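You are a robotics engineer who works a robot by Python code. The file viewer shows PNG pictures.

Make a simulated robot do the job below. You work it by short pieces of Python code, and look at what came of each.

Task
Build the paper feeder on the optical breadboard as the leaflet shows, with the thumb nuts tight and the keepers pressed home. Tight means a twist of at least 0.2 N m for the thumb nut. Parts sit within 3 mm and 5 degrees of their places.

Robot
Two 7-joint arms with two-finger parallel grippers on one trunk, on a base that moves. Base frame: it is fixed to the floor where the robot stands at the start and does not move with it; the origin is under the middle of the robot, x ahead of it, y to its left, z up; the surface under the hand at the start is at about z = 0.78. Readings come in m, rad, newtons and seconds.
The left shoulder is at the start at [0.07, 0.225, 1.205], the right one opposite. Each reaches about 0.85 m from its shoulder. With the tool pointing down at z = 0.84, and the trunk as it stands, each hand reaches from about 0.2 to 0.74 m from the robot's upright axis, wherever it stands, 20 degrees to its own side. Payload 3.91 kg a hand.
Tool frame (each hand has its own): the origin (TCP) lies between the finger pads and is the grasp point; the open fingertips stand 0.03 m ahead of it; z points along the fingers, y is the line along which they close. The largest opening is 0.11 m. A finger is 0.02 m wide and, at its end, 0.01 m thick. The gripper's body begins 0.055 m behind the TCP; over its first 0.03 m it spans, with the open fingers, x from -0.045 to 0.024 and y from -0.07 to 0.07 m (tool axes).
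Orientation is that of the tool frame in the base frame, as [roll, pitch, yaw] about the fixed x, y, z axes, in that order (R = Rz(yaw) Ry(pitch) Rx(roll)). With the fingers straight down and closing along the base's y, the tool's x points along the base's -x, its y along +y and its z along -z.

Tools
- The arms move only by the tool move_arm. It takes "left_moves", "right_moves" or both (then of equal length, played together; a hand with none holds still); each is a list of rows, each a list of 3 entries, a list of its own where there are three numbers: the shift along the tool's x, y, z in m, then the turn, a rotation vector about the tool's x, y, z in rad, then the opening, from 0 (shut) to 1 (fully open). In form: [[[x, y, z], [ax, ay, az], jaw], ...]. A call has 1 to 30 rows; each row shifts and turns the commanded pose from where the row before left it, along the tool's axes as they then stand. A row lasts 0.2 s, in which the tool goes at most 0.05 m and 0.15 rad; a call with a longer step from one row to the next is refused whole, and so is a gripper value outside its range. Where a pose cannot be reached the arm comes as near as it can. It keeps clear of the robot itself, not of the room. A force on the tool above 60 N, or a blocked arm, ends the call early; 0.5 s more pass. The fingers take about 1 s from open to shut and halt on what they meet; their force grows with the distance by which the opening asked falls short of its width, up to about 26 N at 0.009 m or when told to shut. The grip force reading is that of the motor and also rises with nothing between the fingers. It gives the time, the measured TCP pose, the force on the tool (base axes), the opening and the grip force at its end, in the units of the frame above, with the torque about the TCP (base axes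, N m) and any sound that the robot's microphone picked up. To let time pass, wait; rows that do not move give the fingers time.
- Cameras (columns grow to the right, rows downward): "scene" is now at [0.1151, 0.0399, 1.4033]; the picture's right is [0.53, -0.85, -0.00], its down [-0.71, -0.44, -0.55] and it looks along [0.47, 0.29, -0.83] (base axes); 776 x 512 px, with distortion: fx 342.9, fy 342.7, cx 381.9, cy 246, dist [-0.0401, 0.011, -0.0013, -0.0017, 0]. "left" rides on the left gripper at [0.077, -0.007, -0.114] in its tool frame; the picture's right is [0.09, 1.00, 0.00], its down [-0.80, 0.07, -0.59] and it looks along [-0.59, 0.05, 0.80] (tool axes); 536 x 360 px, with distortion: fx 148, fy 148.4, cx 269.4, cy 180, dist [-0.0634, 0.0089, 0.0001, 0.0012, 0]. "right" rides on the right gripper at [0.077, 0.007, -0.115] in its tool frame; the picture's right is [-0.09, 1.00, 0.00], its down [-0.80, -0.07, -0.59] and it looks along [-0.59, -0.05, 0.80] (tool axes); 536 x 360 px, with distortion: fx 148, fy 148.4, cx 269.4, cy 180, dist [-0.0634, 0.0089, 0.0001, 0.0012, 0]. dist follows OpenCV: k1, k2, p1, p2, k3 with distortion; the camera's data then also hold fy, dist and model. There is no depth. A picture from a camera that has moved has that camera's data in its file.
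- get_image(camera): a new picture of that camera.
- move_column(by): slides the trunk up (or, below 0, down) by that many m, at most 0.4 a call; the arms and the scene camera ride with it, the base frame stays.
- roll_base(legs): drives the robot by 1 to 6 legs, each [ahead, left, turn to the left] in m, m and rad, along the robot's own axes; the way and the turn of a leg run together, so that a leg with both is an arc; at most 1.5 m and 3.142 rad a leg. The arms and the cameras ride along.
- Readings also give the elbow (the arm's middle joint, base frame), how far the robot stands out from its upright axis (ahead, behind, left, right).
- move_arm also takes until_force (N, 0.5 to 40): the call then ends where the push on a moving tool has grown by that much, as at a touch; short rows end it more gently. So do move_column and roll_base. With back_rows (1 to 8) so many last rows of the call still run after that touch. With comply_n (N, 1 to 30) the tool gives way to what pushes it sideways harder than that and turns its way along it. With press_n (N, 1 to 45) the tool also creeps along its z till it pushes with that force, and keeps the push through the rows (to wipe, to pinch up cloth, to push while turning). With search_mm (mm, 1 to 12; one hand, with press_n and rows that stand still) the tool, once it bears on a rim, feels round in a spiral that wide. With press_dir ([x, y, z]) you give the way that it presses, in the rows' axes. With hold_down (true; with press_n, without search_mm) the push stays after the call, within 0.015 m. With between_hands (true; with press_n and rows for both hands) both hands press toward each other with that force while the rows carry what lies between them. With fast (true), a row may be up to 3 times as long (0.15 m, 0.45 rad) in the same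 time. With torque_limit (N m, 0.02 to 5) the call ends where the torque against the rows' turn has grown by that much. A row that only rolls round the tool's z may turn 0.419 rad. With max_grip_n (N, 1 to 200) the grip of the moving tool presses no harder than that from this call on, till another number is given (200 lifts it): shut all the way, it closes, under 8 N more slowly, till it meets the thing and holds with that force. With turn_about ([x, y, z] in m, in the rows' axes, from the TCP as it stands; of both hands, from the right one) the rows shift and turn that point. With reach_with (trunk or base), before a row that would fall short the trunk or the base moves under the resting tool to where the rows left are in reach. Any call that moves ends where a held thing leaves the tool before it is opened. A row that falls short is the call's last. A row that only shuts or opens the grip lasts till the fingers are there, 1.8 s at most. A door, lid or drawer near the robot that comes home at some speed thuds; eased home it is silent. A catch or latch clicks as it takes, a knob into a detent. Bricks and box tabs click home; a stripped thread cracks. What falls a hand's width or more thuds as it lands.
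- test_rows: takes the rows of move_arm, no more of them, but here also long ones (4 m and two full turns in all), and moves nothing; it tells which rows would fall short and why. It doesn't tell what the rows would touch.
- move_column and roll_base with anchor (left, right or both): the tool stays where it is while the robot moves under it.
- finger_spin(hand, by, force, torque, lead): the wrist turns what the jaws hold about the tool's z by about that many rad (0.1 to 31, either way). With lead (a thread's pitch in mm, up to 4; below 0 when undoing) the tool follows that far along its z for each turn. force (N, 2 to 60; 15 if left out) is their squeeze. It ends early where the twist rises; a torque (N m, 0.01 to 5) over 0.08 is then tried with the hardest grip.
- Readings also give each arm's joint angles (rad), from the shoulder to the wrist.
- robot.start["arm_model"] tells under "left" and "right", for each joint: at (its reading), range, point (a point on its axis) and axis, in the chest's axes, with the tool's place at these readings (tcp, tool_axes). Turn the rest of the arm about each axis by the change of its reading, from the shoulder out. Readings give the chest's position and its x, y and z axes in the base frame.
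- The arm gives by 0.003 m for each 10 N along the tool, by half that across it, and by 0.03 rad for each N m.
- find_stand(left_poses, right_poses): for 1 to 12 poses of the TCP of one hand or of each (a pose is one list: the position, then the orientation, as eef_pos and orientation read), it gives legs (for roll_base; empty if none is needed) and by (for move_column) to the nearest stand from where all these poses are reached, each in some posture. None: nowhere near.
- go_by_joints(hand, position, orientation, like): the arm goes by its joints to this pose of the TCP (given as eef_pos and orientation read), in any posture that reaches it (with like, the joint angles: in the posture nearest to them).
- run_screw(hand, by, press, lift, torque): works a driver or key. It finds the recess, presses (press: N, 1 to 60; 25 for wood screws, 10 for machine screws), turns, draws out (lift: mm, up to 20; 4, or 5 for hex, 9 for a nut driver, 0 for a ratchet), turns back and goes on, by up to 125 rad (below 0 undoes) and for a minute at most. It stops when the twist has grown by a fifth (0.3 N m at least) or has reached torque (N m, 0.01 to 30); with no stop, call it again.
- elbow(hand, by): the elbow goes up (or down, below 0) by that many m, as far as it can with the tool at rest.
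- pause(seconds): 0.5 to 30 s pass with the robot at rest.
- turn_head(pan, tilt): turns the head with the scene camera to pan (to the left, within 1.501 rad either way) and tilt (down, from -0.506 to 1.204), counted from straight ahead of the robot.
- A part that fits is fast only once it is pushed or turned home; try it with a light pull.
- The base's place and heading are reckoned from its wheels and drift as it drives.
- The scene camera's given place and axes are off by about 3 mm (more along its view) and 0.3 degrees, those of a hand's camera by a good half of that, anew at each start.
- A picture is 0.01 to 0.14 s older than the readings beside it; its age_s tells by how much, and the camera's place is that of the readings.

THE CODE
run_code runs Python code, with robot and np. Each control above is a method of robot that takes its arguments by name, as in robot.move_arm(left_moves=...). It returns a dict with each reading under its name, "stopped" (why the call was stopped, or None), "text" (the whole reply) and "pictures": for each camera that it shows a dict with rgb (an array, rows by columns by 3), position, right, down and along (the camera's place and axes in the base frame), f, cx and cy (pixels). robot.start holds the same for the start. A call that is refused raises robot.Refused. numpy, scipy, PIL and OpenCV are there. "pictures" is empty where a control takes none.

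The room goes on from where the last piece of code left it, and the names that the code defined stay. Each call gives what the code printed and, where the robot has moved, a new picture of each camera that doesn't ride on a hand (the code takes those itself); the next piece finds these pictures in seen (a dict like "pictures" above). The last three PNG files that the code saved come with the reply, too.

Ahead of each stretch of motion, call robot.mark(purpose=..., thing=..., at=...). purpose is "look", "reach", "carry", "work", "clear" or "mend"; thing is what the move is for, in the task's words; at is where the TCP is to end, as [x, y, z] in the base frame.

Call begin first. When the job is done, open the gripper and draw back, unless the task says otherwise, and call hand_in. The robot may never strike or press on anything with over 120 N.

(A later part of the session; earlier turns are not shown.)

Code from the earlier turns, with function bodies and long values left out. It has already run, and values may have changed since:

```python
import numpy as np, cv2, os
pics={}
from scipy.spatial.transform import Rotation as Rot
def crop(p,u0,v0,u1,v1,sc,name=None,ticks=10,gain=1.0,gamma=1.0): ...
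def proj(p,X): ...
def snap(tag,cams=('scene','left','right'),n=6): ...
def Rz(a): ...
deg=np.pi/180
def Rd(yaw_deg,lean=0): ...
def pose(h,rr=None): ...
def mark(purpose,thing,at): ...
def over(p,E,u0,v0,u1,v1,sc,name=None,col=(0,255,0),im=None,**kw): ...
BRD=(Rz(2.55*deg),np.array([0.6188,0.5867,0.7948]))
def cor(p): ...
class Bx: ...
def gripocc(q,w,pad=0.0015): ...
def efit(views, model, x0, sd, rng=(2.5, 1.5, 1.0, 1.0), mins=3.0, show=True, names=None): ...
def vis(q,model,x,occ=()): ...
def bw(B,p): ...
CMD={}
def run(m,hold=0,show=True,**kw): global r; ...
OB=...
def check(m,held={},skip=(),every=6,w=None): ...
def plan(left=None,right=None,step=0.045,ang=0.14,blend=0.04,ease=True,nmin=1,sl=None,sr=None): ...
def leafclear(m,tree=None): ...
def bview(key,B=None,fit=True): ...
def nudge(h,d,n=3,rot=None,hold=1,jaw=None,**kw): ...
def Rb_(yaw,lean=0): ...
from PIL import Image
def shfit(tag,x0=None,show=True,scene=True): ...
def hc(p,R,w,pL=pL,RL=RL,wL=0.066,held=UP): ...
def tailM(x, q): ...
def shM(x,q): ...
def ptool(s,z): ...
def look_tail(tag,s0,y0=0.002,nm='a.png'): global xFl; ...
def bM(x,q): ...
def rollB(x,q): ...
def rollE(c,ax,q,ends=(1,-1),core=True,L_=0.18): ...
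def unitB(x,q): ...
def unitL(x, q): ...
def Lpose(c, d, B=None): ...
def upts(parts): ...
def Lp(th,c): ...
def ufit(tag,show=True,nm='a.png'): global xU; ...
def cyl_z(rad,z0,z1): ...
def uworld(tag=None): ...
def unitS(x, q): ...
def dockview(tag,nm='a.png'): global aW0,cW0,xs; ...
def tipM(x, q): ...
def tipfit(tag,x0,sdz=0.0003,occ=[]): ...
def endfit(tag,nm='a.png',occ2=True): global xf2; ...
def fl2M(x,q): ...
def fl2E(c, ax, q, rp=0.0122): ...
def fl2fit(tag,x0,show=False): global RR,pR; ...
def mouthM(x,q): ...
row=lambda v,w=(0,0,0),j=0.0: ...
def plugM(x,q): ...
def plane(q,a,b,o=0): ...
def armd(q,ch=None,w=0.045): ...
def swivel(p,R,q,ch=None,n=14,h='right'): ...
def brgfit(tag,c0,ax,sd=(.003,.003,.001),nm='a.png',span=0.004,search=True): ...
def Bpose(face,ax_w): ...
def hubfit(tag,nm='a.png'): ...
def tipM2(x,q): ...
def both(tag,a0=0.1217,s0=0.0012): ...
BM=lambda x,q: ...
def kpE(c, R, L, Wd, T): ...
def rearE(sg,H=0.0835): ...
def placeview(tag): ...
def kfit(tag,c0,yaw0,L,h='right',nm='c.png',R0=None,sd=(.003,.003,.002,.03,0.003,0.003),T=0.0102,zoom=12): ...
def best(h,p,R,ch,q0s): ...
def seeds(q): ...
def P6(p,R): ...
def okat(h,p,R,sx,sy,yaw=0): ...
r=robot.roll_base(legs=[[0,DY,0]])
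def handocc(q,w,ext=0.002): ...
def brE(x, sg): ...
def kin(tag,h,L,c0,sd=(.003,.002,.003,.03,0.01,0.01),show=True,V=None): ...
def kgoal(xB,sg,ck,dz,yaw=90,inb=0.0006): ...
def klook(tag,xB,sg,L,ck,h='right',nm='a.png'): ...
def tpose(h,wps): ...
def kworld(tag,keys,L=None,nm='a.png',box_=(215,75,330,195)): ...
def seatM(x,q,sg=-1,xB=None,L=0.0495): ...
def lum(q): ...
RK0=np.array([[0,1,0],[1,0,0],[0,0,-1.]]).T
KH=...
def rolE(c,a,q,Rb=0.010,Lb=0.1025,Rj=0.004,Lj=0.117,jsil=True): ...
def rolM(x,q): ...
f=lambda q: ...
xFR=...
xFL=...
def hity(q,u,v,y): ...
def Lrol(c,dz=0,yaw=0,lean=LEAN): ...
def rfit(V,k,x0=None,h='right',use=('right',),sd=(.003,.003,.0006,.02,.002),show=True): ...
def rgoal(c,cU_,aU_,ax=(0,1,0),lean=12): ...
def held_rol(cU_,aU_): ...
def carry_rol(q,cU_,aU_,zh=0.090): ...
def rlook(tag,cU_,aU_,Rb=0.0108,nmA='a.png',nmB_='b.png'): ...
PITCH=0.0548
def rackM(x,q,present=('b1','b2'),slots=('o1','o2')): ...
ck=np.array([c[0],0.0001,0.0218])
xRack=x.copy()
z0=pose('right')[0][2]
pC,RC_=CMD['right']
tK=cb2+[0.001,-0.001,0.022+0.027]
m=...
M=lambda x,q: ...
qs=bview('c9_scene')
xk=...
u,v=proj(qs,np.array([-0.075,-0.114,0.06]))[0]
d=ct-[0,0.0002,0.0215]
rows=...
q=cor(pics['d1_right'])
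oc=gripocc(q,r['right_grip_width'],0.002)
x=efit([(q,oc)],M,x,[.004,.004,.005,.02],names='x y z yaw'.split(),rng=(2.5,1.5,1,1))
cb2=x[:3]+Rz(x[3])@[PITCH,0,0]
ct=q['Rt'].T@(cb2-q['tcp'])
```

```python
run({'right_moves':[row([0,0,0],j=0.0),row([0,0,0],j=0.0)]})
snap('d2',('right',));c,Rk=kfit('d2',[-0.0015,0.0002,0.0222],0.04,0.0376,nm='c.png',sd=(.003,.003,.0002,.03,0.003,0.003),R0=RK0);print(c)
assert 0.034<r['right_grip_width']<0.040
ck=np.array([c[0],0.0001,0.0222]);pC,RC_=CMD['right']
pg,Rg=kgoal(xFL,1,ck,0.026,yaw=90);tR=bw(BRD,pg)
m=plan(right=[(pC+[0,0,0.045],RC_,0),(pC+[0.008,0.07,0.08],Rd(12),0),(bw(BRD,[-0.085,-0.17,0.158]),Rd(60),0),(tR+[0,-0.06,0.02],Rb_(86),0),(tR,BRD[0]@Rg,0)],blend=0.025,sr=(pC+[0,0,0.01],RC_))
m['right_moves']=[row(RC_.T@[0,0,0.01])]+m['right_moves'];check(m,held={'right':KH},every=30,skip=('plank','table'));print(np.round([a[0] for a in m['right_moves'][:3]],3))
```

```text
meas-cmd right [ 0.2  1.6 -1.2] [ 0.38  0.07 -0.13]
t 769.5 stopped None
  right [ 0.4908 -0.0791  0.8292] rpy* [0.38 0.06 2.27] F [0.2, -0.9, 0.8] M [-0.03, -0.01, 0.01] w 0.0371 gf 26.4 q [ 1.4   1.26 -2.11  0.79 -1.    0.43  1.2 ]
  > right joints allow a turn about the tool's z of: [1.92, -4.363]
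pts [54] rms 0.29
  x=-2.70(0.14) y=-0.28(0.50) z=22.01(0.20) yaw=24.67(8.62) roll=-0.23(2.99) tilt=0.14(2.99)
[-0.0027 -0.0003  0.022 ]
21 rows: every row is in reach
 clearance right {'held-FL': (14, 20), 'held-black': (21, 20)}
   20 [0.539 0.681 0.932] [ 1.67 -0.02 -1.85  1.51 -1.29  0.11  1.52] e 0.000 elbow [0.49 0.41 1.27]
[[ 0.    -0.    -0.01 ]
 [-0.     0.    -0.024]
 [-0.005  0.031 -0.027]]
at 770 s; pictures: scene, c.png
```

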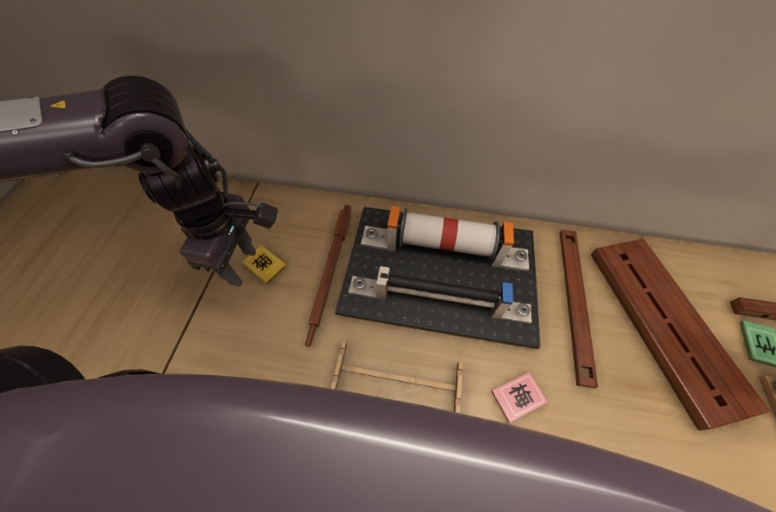

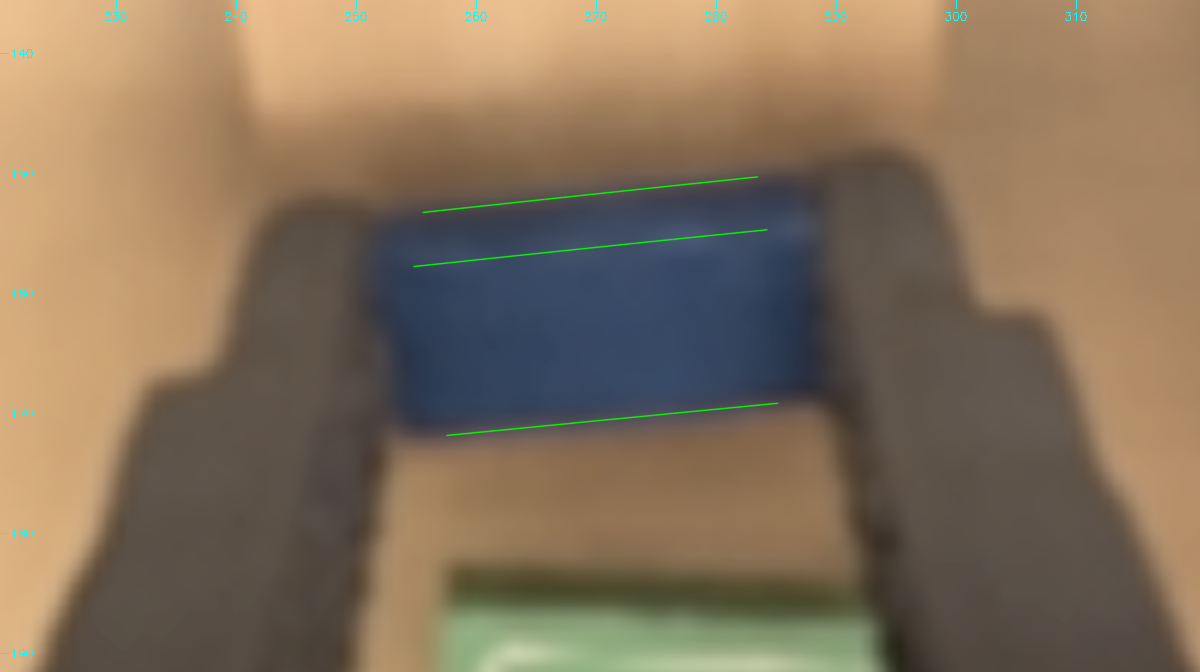

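```python
mark('carry','blue keeper',tR);run(m,hold=1)
V=klook('d3',xFL,1,0.0376,ck)
c,Rk=kfit('d3',ck,0.04,0.0376,nm='c.png',sd=(.003,.001,.0002,.03,0.003,0.003),R0=RK0);print(c,Rot.from_matrix(RK0.T@Rk).as_rotvec()/deg)
```

```text
meas-cmd right [0.9 0.4 1.6] [ 0.29 -0.03 -0.27]
t 774.9 stopped None
  right [0.5415 0.6814 0.929 ] rpy* [-0.03 -0.29 90.27] F [-0.5, -0.7, -0.8] M [0.02, 0.0, 0.01] w 0.0371 gf 25.7 q [ 1.74 -0.03 -1.93  1.55 -1.2   0.17  1.58]
  > right joints allow a turn about the tool's z of: [1.571, -3.142]
holes 32 rms 0.12 board [0.6181 0.5731 0.797 ] rpy [0.66 0.17 1.2 ]
holes 58 rms 0.16 board [0.6181 0.5706 0.7981] rpy [ 0.1  -0.06  1.22]
keeper top (board) [-74.6 115.5 108. ] err [ 0.7  1.3 26.9] yaw err -0.25 z axis [ 0.0037 -0.0087 -1.    ]
pts [36] rms 0.2
  x=-2.60(0.15) y=0.10(1.00) z=22.18(0.20) yaw=15.86(10.09) roll=0.43(2.99) tilt=0.05(3.00)
[-0.0026  0.0001  0.0222] [0.0246 0.003  0.9085]
at 775 s; pictures: scene, a.png, b.png, c.png
```

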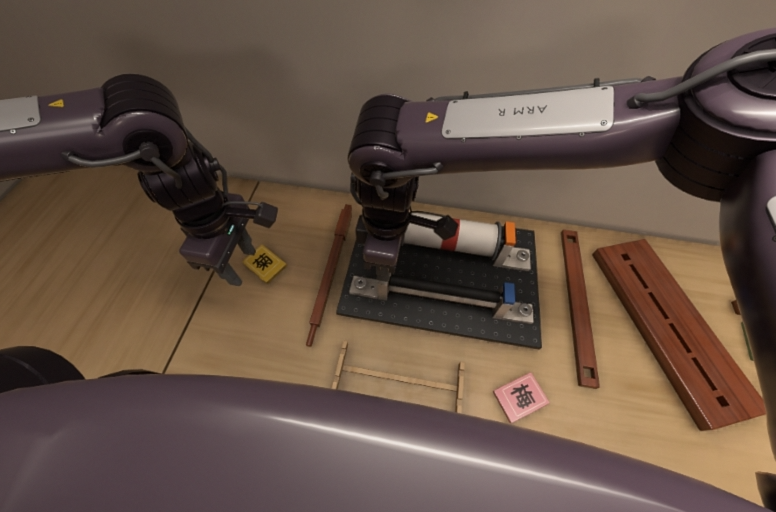

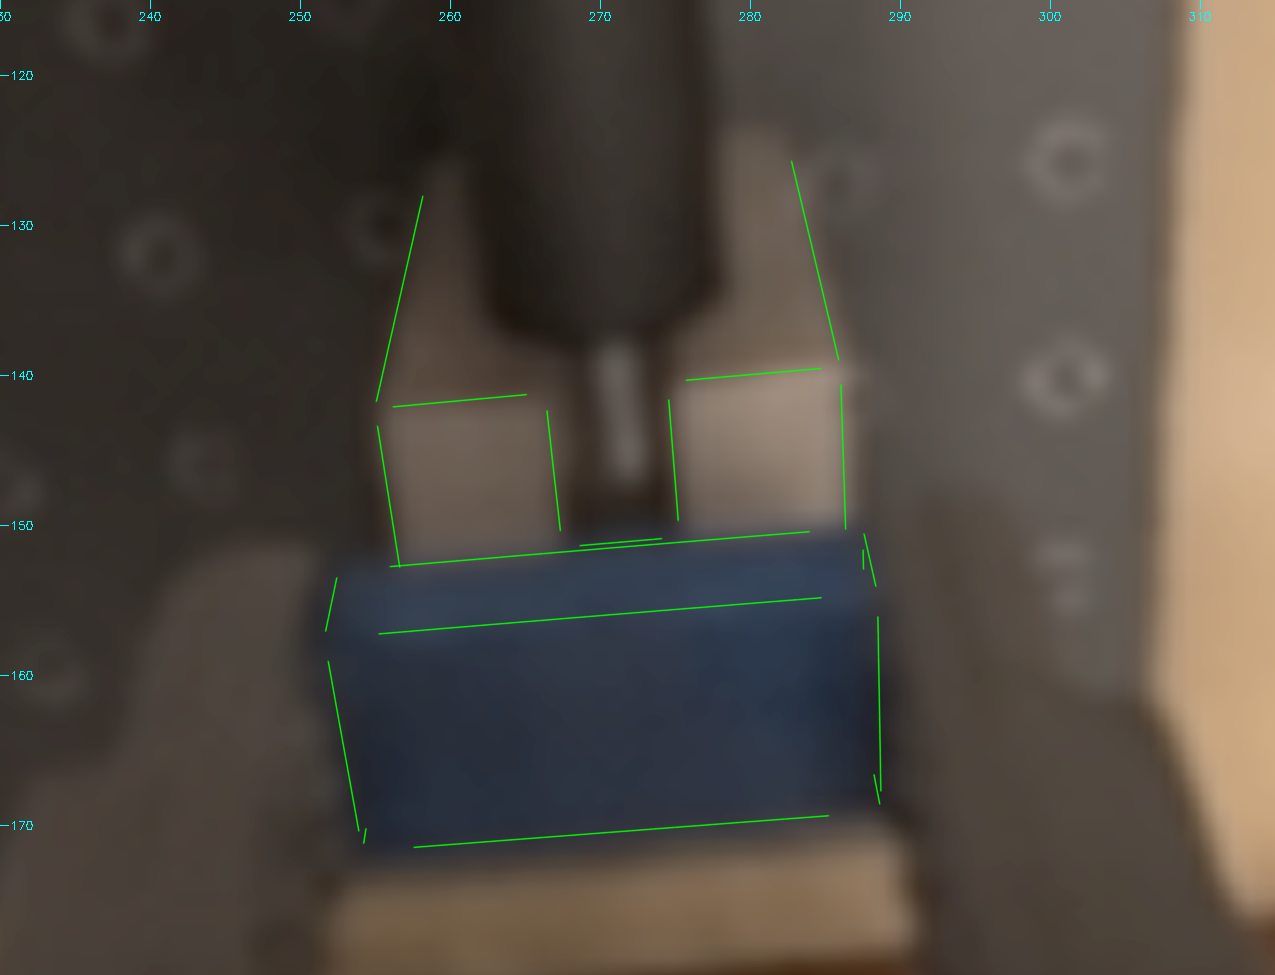

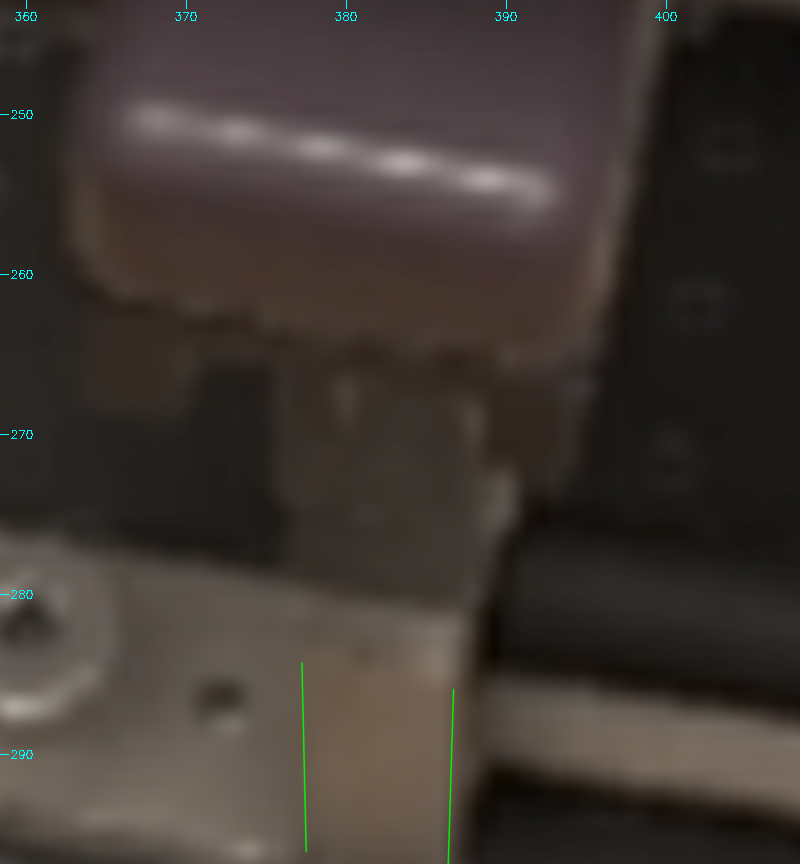

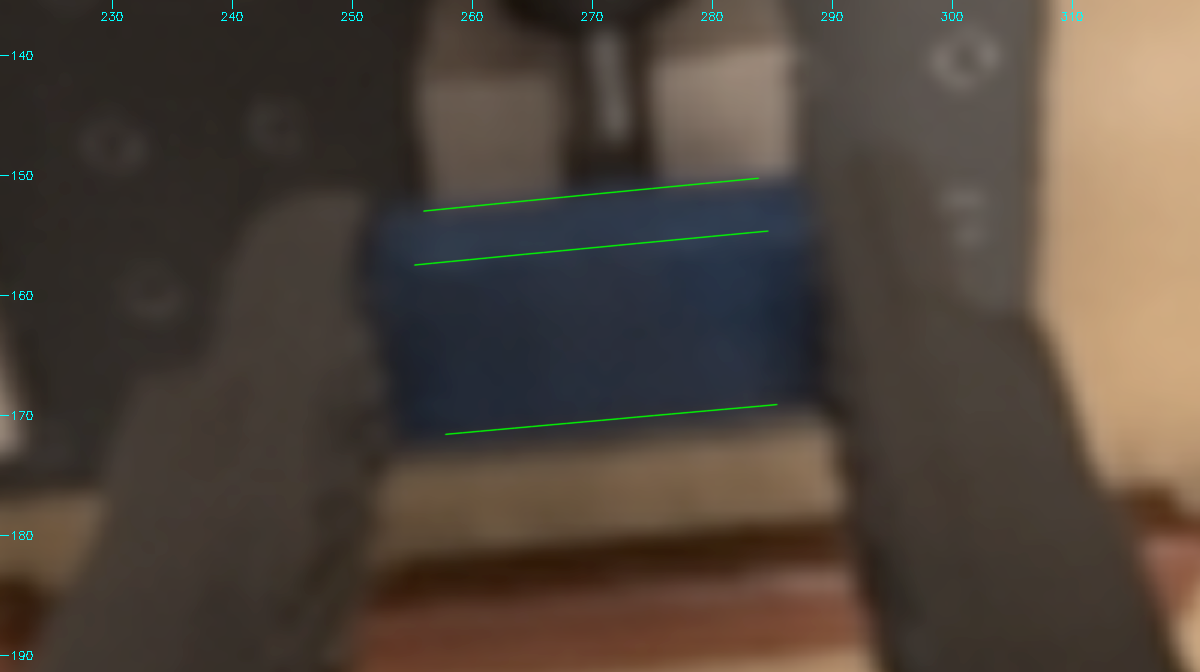

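```python
Rt=V['right']['Rt'];run({'right_moves':[row(Rt.T@[-0.0007,-0.0019,-0.008],Rt.T@[0.003,0,-0.005]),row(Rt.T@[0,0,-0.006])]},hold=1)
V=klook('d4',xFL,1,0.0376,ck)
```

```text
meas-cmd right [2.2 0.6 0.6] [ 0.12 -0.04  0.02]
t 775.7 stopped None
  right [0.5421 0.6798 0.914 ] rpy* [-0.03 -0.29 90.27] F [-0.2, -0.1, -0.6] M [-0.03, 0.02, -0.04] w 0.0371 gf 25.7 q [ 1.71 -0.03 -1.95  1.54 -1.18  0.15  1.57]
  > right joints allow a turn about the tool's z of: [1.571, -2.967]
holes 32 rms 0.21 board [0.6175 0.5725 0.7971] rpy [ 0.56 -0.05  1.24]
holes 57 rms 0.16 board [0.6181 0.5706 0.798 ] rpy [ 0.05 -0.11  1.19]
keeper top (board) [-73.6 113.3  93. ] err [ 1.6 -1.  11.9] yaw err -0.27 z axis [-0.0006 -0.0054 -1.    ]
at 776 s; pictures: scene, a.png, b.png
```

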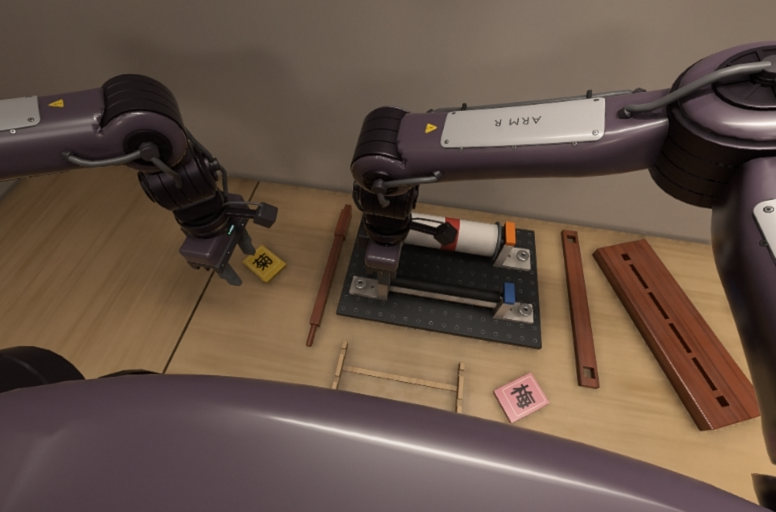

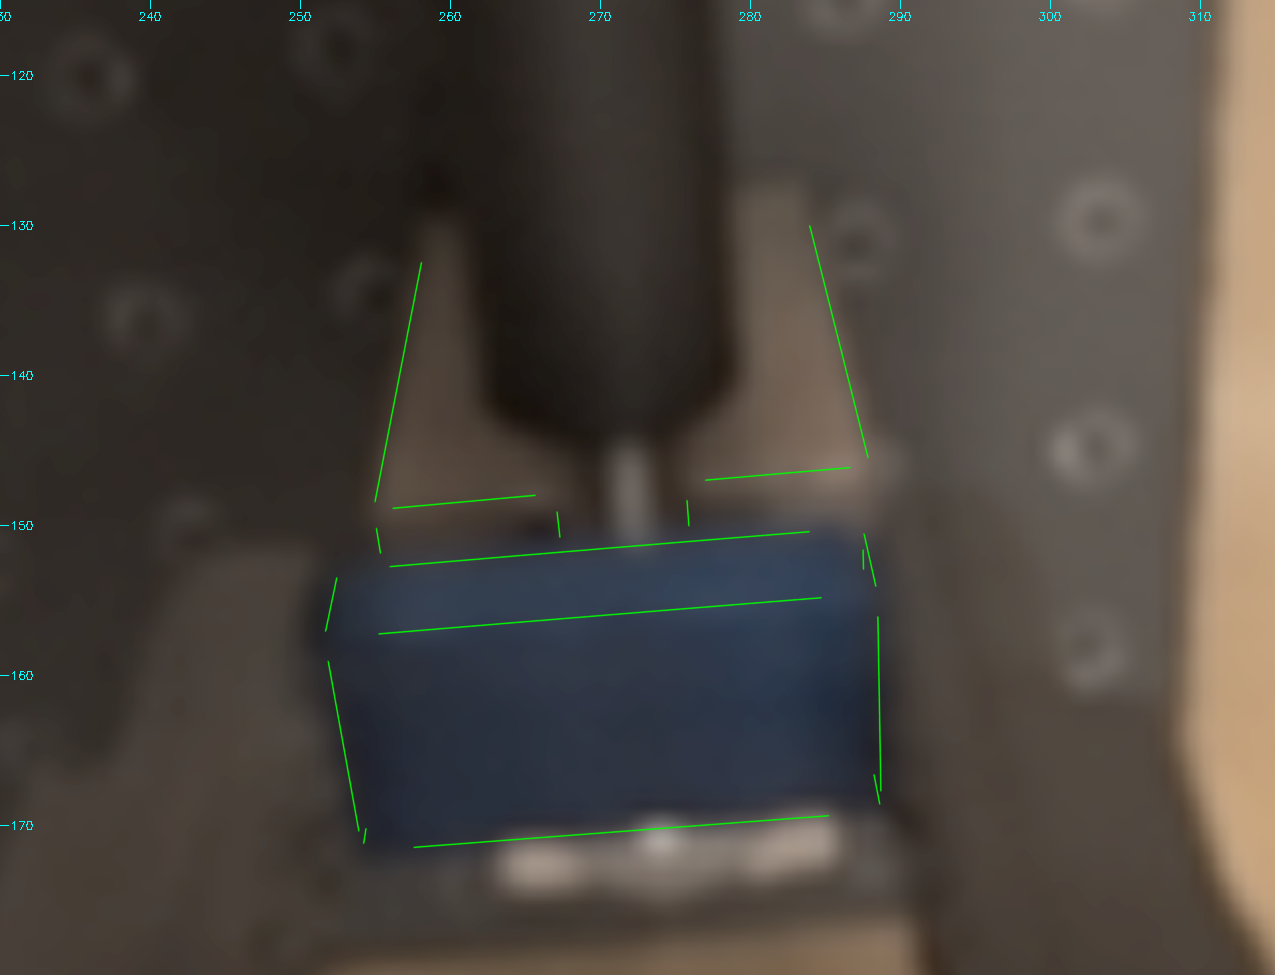

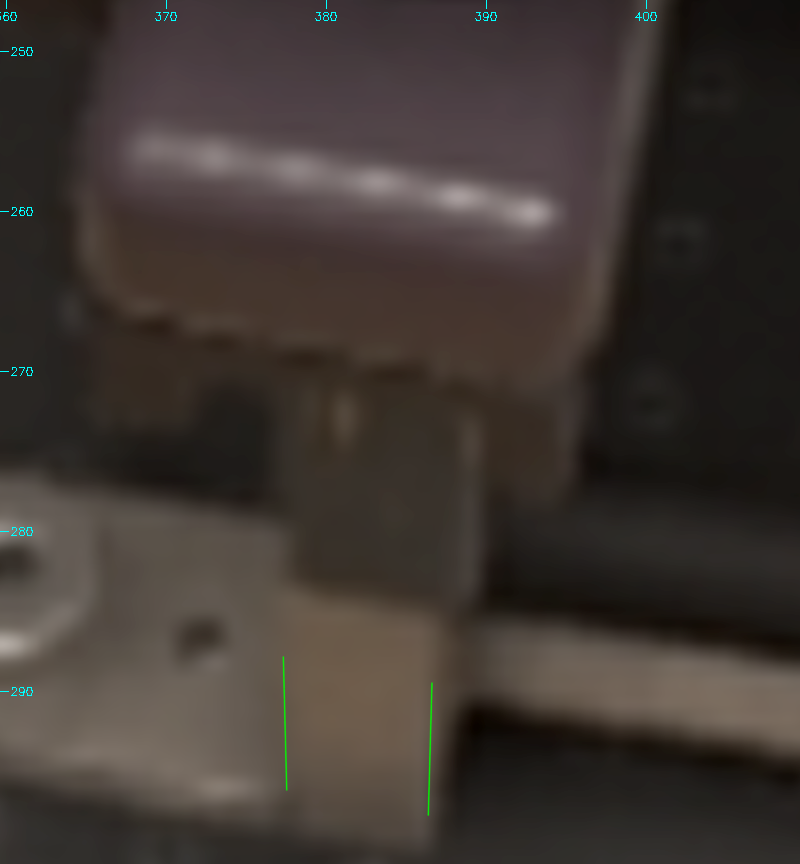

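```python
Rt=V['right']['Rt'];run({'right_moves':[row(Rt.T@[-0.0017,0.0003,-0.001])]},hold=2)
V=klook('d5',xFL,1,0.0376,ck)
```

```text
meas-cmd right [1.6 1.3 0.6] [ 0.   -0.04  0.02]
t 776.4 stopped None
  right [0.5398 0.6808 0.913 ] rpy* [-0.03 -0.17 90.27] F [0.1, -0.8, -0.4] M [0.04, 0.03, -0.03] w 0.0371 gf 25.4 q [ 1.71 -0.03 -1.95  1.54 -1.18  0.14  1.57]
  > right joints allow a turn about the tool's z of: [1.571, -2.967]
holes 31 rms 0.12 board [0.6172 0.5731 0.7973] rpy [ 0.46 -0.03  1.19]
holes 56 rms 0.19 board [0.6181 0.5706 0.798 ] rpy [ 0.06 -0.1   1.2 ]
keeper top (board) [-75.9 113.8  92.3] err [-0.6 -0.5 11.2] yaw err -0.25 z axis [-0.0003 -0.0052 -1.    ]
at 776 s; pictures: scene, a.png, b.png
```

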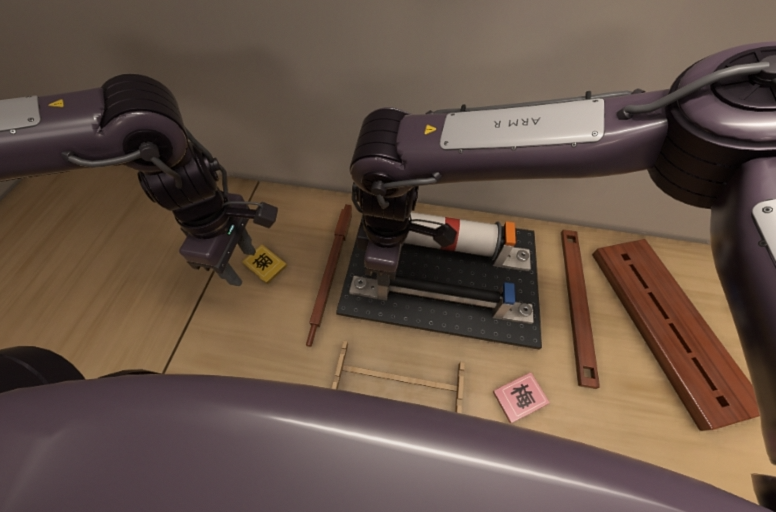

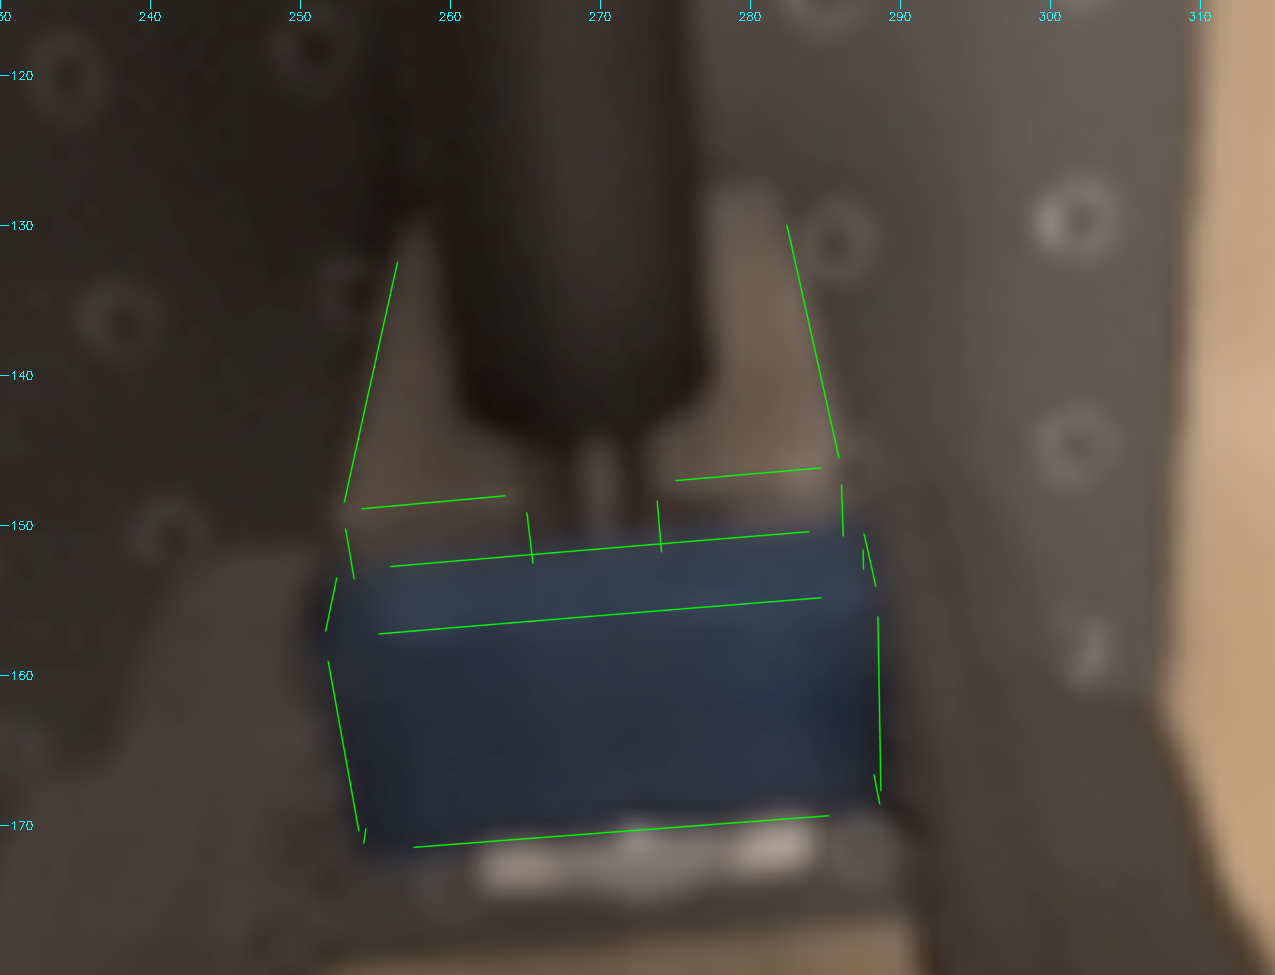

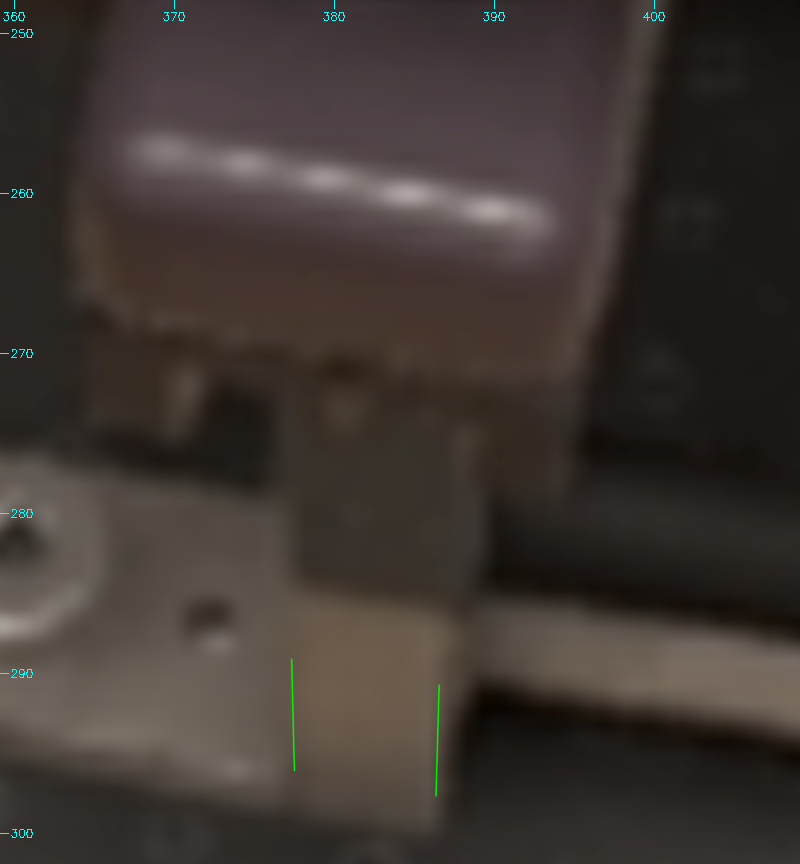

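```python
Rt=V['right']['Rt'];mark('work','blue keeper',pose('right')[0]-[0,0,0.011])
rows=[row(Rt.T@[0.0003,-0.0002,-0.0015])]+[row(Rt.T@[0,0,-0.002])]*7+[row([0,0,0])]*2
run({'right_moves':rows},until_force=11)
V=klook('d6',xFL,1,0.0376,ck)
```

```text
meas-cmd right [1.6 2.1 4.2] [0.   0.09 0.08]
t 778.6 stopped None
  right [0.5401 0.6815 0.9011] rpy* [ 0.09 -0.17 90.33] F [-0.5, -1.4, 9.7] M [-0.09, 0.11, 0.0] w 0.0371 gf 25.6 q [ 1.7  -0.05 -1.98  1.52 -1.16  0.15  1.57]
  > right joints allow a turn about the tool's z of: [1.571, -2.793]
  > heard: snap
holes 26 rms 0.11 board [0.6175 0.5717 0.7964] rpy [ 0.54 -0.07  1.18]
holes 55 rms 0.14 board [0.6181 0.5706 0.7981] rpy [ 0.11 -0.14  1.2 ]
keeper top (board) [-75.5 115.2  81. ] err [-0.3  0.9 -0.1] yaw err -0.21 z axis [-0.0012 -0.0071 -1.    ]
at 779 s; pictures: scene, a.png, b.png
```

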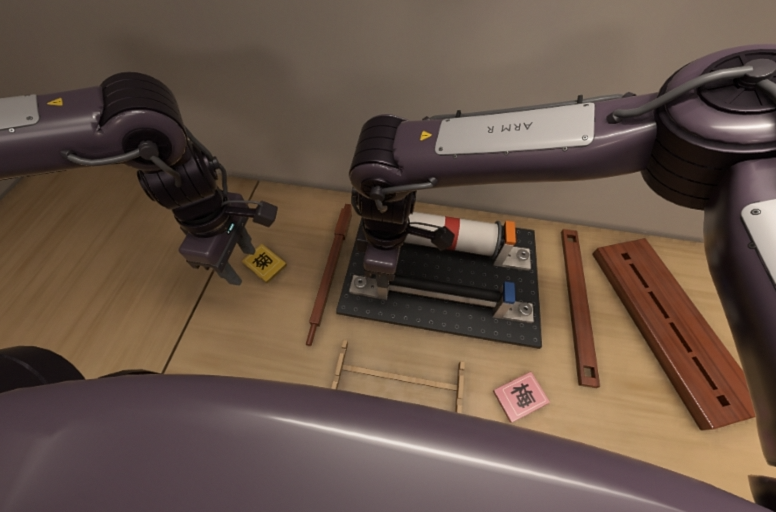

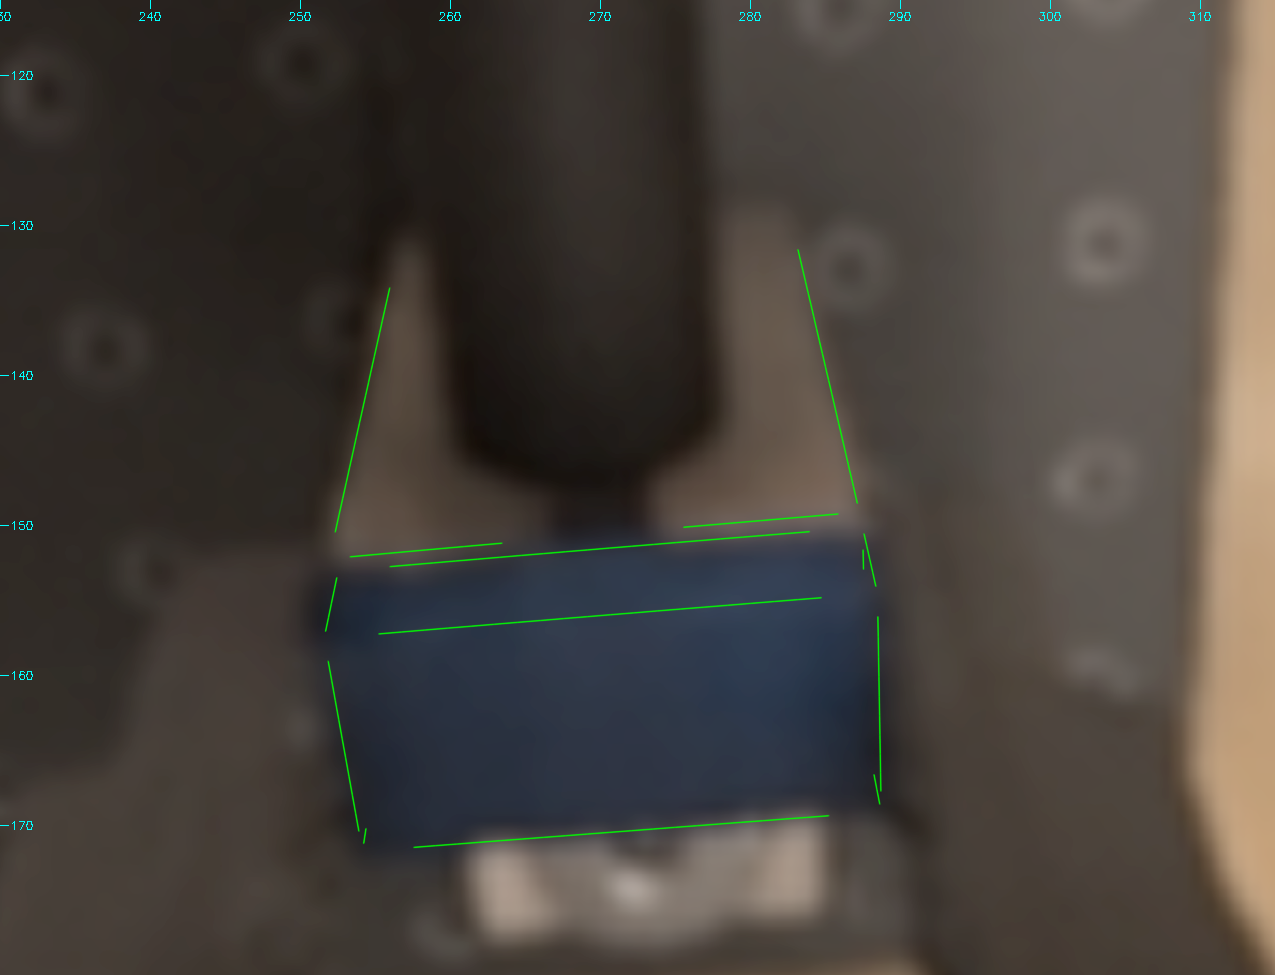

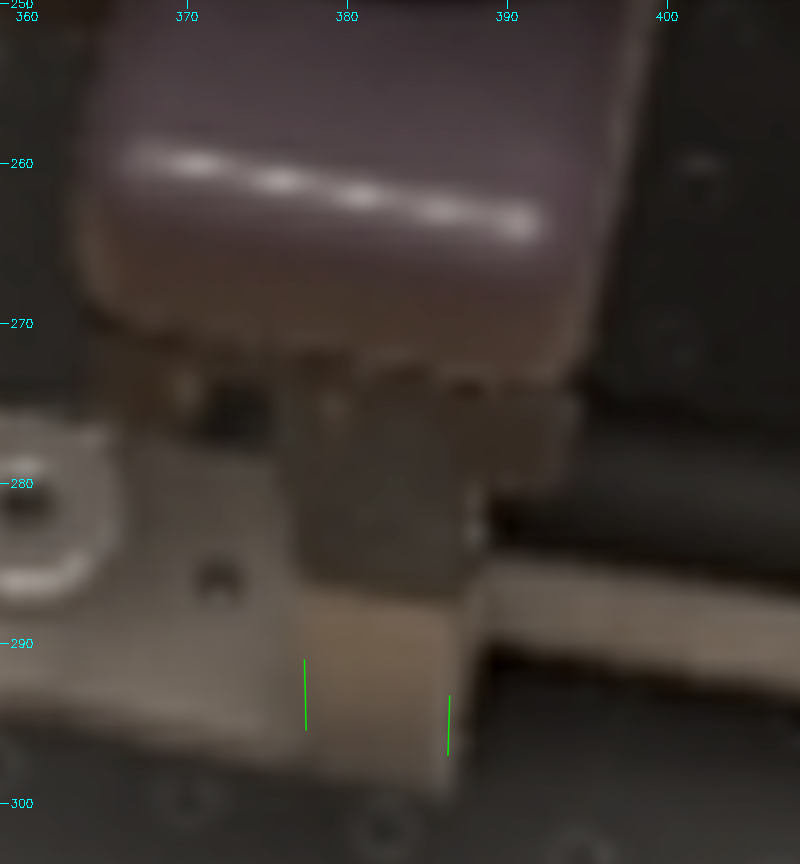

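```python
z0=pose('right')[0][2]
nudge('right',np.array([0,0,0.006]),n=2,hold=3);print(r['right_mean force'],pose('right')[0][2]-z0)
OB['kFL']=[Bx(-0.0945,-0.0565,0.105,0.123,0.071,0.083)]
pC,RC_=CMD['right'];tE=np.array([0.43,0.33,0.96])
m=plan(right=[(pC+[0,0,0.045],RC_,0.55),(pC+[-0.05,-0.12,0.06],Rd(80),0.7),(tE,Rd(45),0.8)],blend=0.03)
check(m,every=5,w={'right':0.055});print(np.round([a[0] for a in m['right_moves'][:3]],3))
```

```text
meas-cmd right [ 1.6  2.1 -1.8] [-0.11  0.14  0.08]
t 779.7 stopped None
  right [0.5401 0.6815 0.9011] rpy* [ 0.15 -0.06 90.33] F [0.3, 2.4, -6.9] M [-0.03, 0.07, -0.02] w 0.0371 gf 26.2 q [ 1.7  -0.04 -1.98  1.53 -1.16  0.15  1.57]
  > right joints allow a turn about the tool's z of: [1.571, -2.967]
[0.32, 2.19, -5.26] 0.0
11 rows: every row is in reach
 clearance right {'fing-kFL': (7, 0), 'fing-FL': (16, 0)}
   4 [0.483 0.541 0.963] [ 1.84  0.47 -1.91  2.12 -1.27  0.09  1.85] e 0.000 elbow [0.46 0.27 1.31]
   9 [0.433 0.347 0.96 ] [ 1.96  1.28 -2.08  2.42 -1.4  -0.03  1.85] e 0.000 elbow [0.29 0.1  1.27]
   10 [0.429 0.331 0.96 ] [ 1.97  1.36 -2.09  2.42 -1.42 -0.04  1.82] e 0.000 elbow [0.27 0.1  1.27]
[[-0.     0.    -0.023]
 [ 0.024  0.01  -0.025]
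 [ 0.039  0.015 -0.005]]
at 780 s; pictures: scene
```

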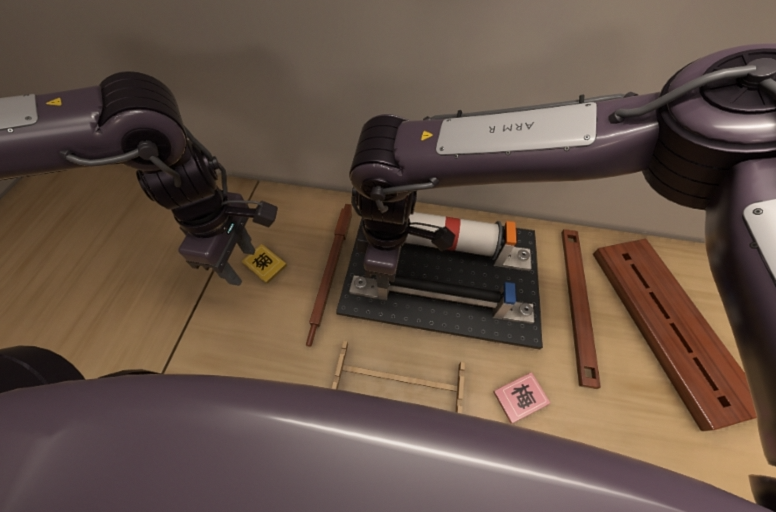

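```python
tE=np.array([0.42,0.34,0.955])
m=plan(right=[(pC+[0,0,0.045],RC_,0.55),(pC+[-0.05,-0.11,0.055],Rd(90),0.7),(tE,Rd(90),0.8)],blend=0.03);check(m,every=30,w={'right':0.055})
mark('clear','blue keeper',tE);run({'right_moves':[row([0,0,0],j=0.5)]},show=False);run(m,hold=1)
snap('e1',n=8);qs=bview('e1_scene');u,v=proj(qs,np.array([-0.02,0,0.05]))[0];crop(qs,u-110,v-65,u+110,v+85,7,gamma=0.75,name='a.png',ticks=0)
Image.fromarray(pics['e1_right']['rgb']).resize((1340,900),Image.LANCZOS).save('b.png');Image.fromarray(pics['e1_left']['rgb']).resize((1072,720),Image.LANCZOS).save('c.png')
```

```text
11 rows: every row is in reach
 clearance right {'fing-kFL': (7, 0), 'fing-FL': (16, 0)}
   10 [0.419 0.341 0.955] [ 2.04  1.33 -2.19  2.46 -1.38 -0.06  1.09] e 0.000 elbow [0.28 0.1  1.27]
  meas-cmd right [ 0.2  1.4 -0.2] [0.11 0.09 0.05]
t 784.7 stopped None
  right [0.4202 0.3414 0.9548] rpy* [ 0.09 -0.11 90.05] F [-0.8, 0.0, -0.1] M [0.0, 0.03, -0.01] w 0.0881 gf 0.0 q [ 2.    1.33 -2.15  2.45 -1.39 -0.06  1.09]
  > right joints allow a turn about the tool's z of: [1.92, -4.014]
holes 58 rms 0.09 board [0.6185 0.5707 0.7978] rpy [ 0.09 -0.05  1.19]
at 785 s; pictures: scene, a.png, b.png, c.png
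```

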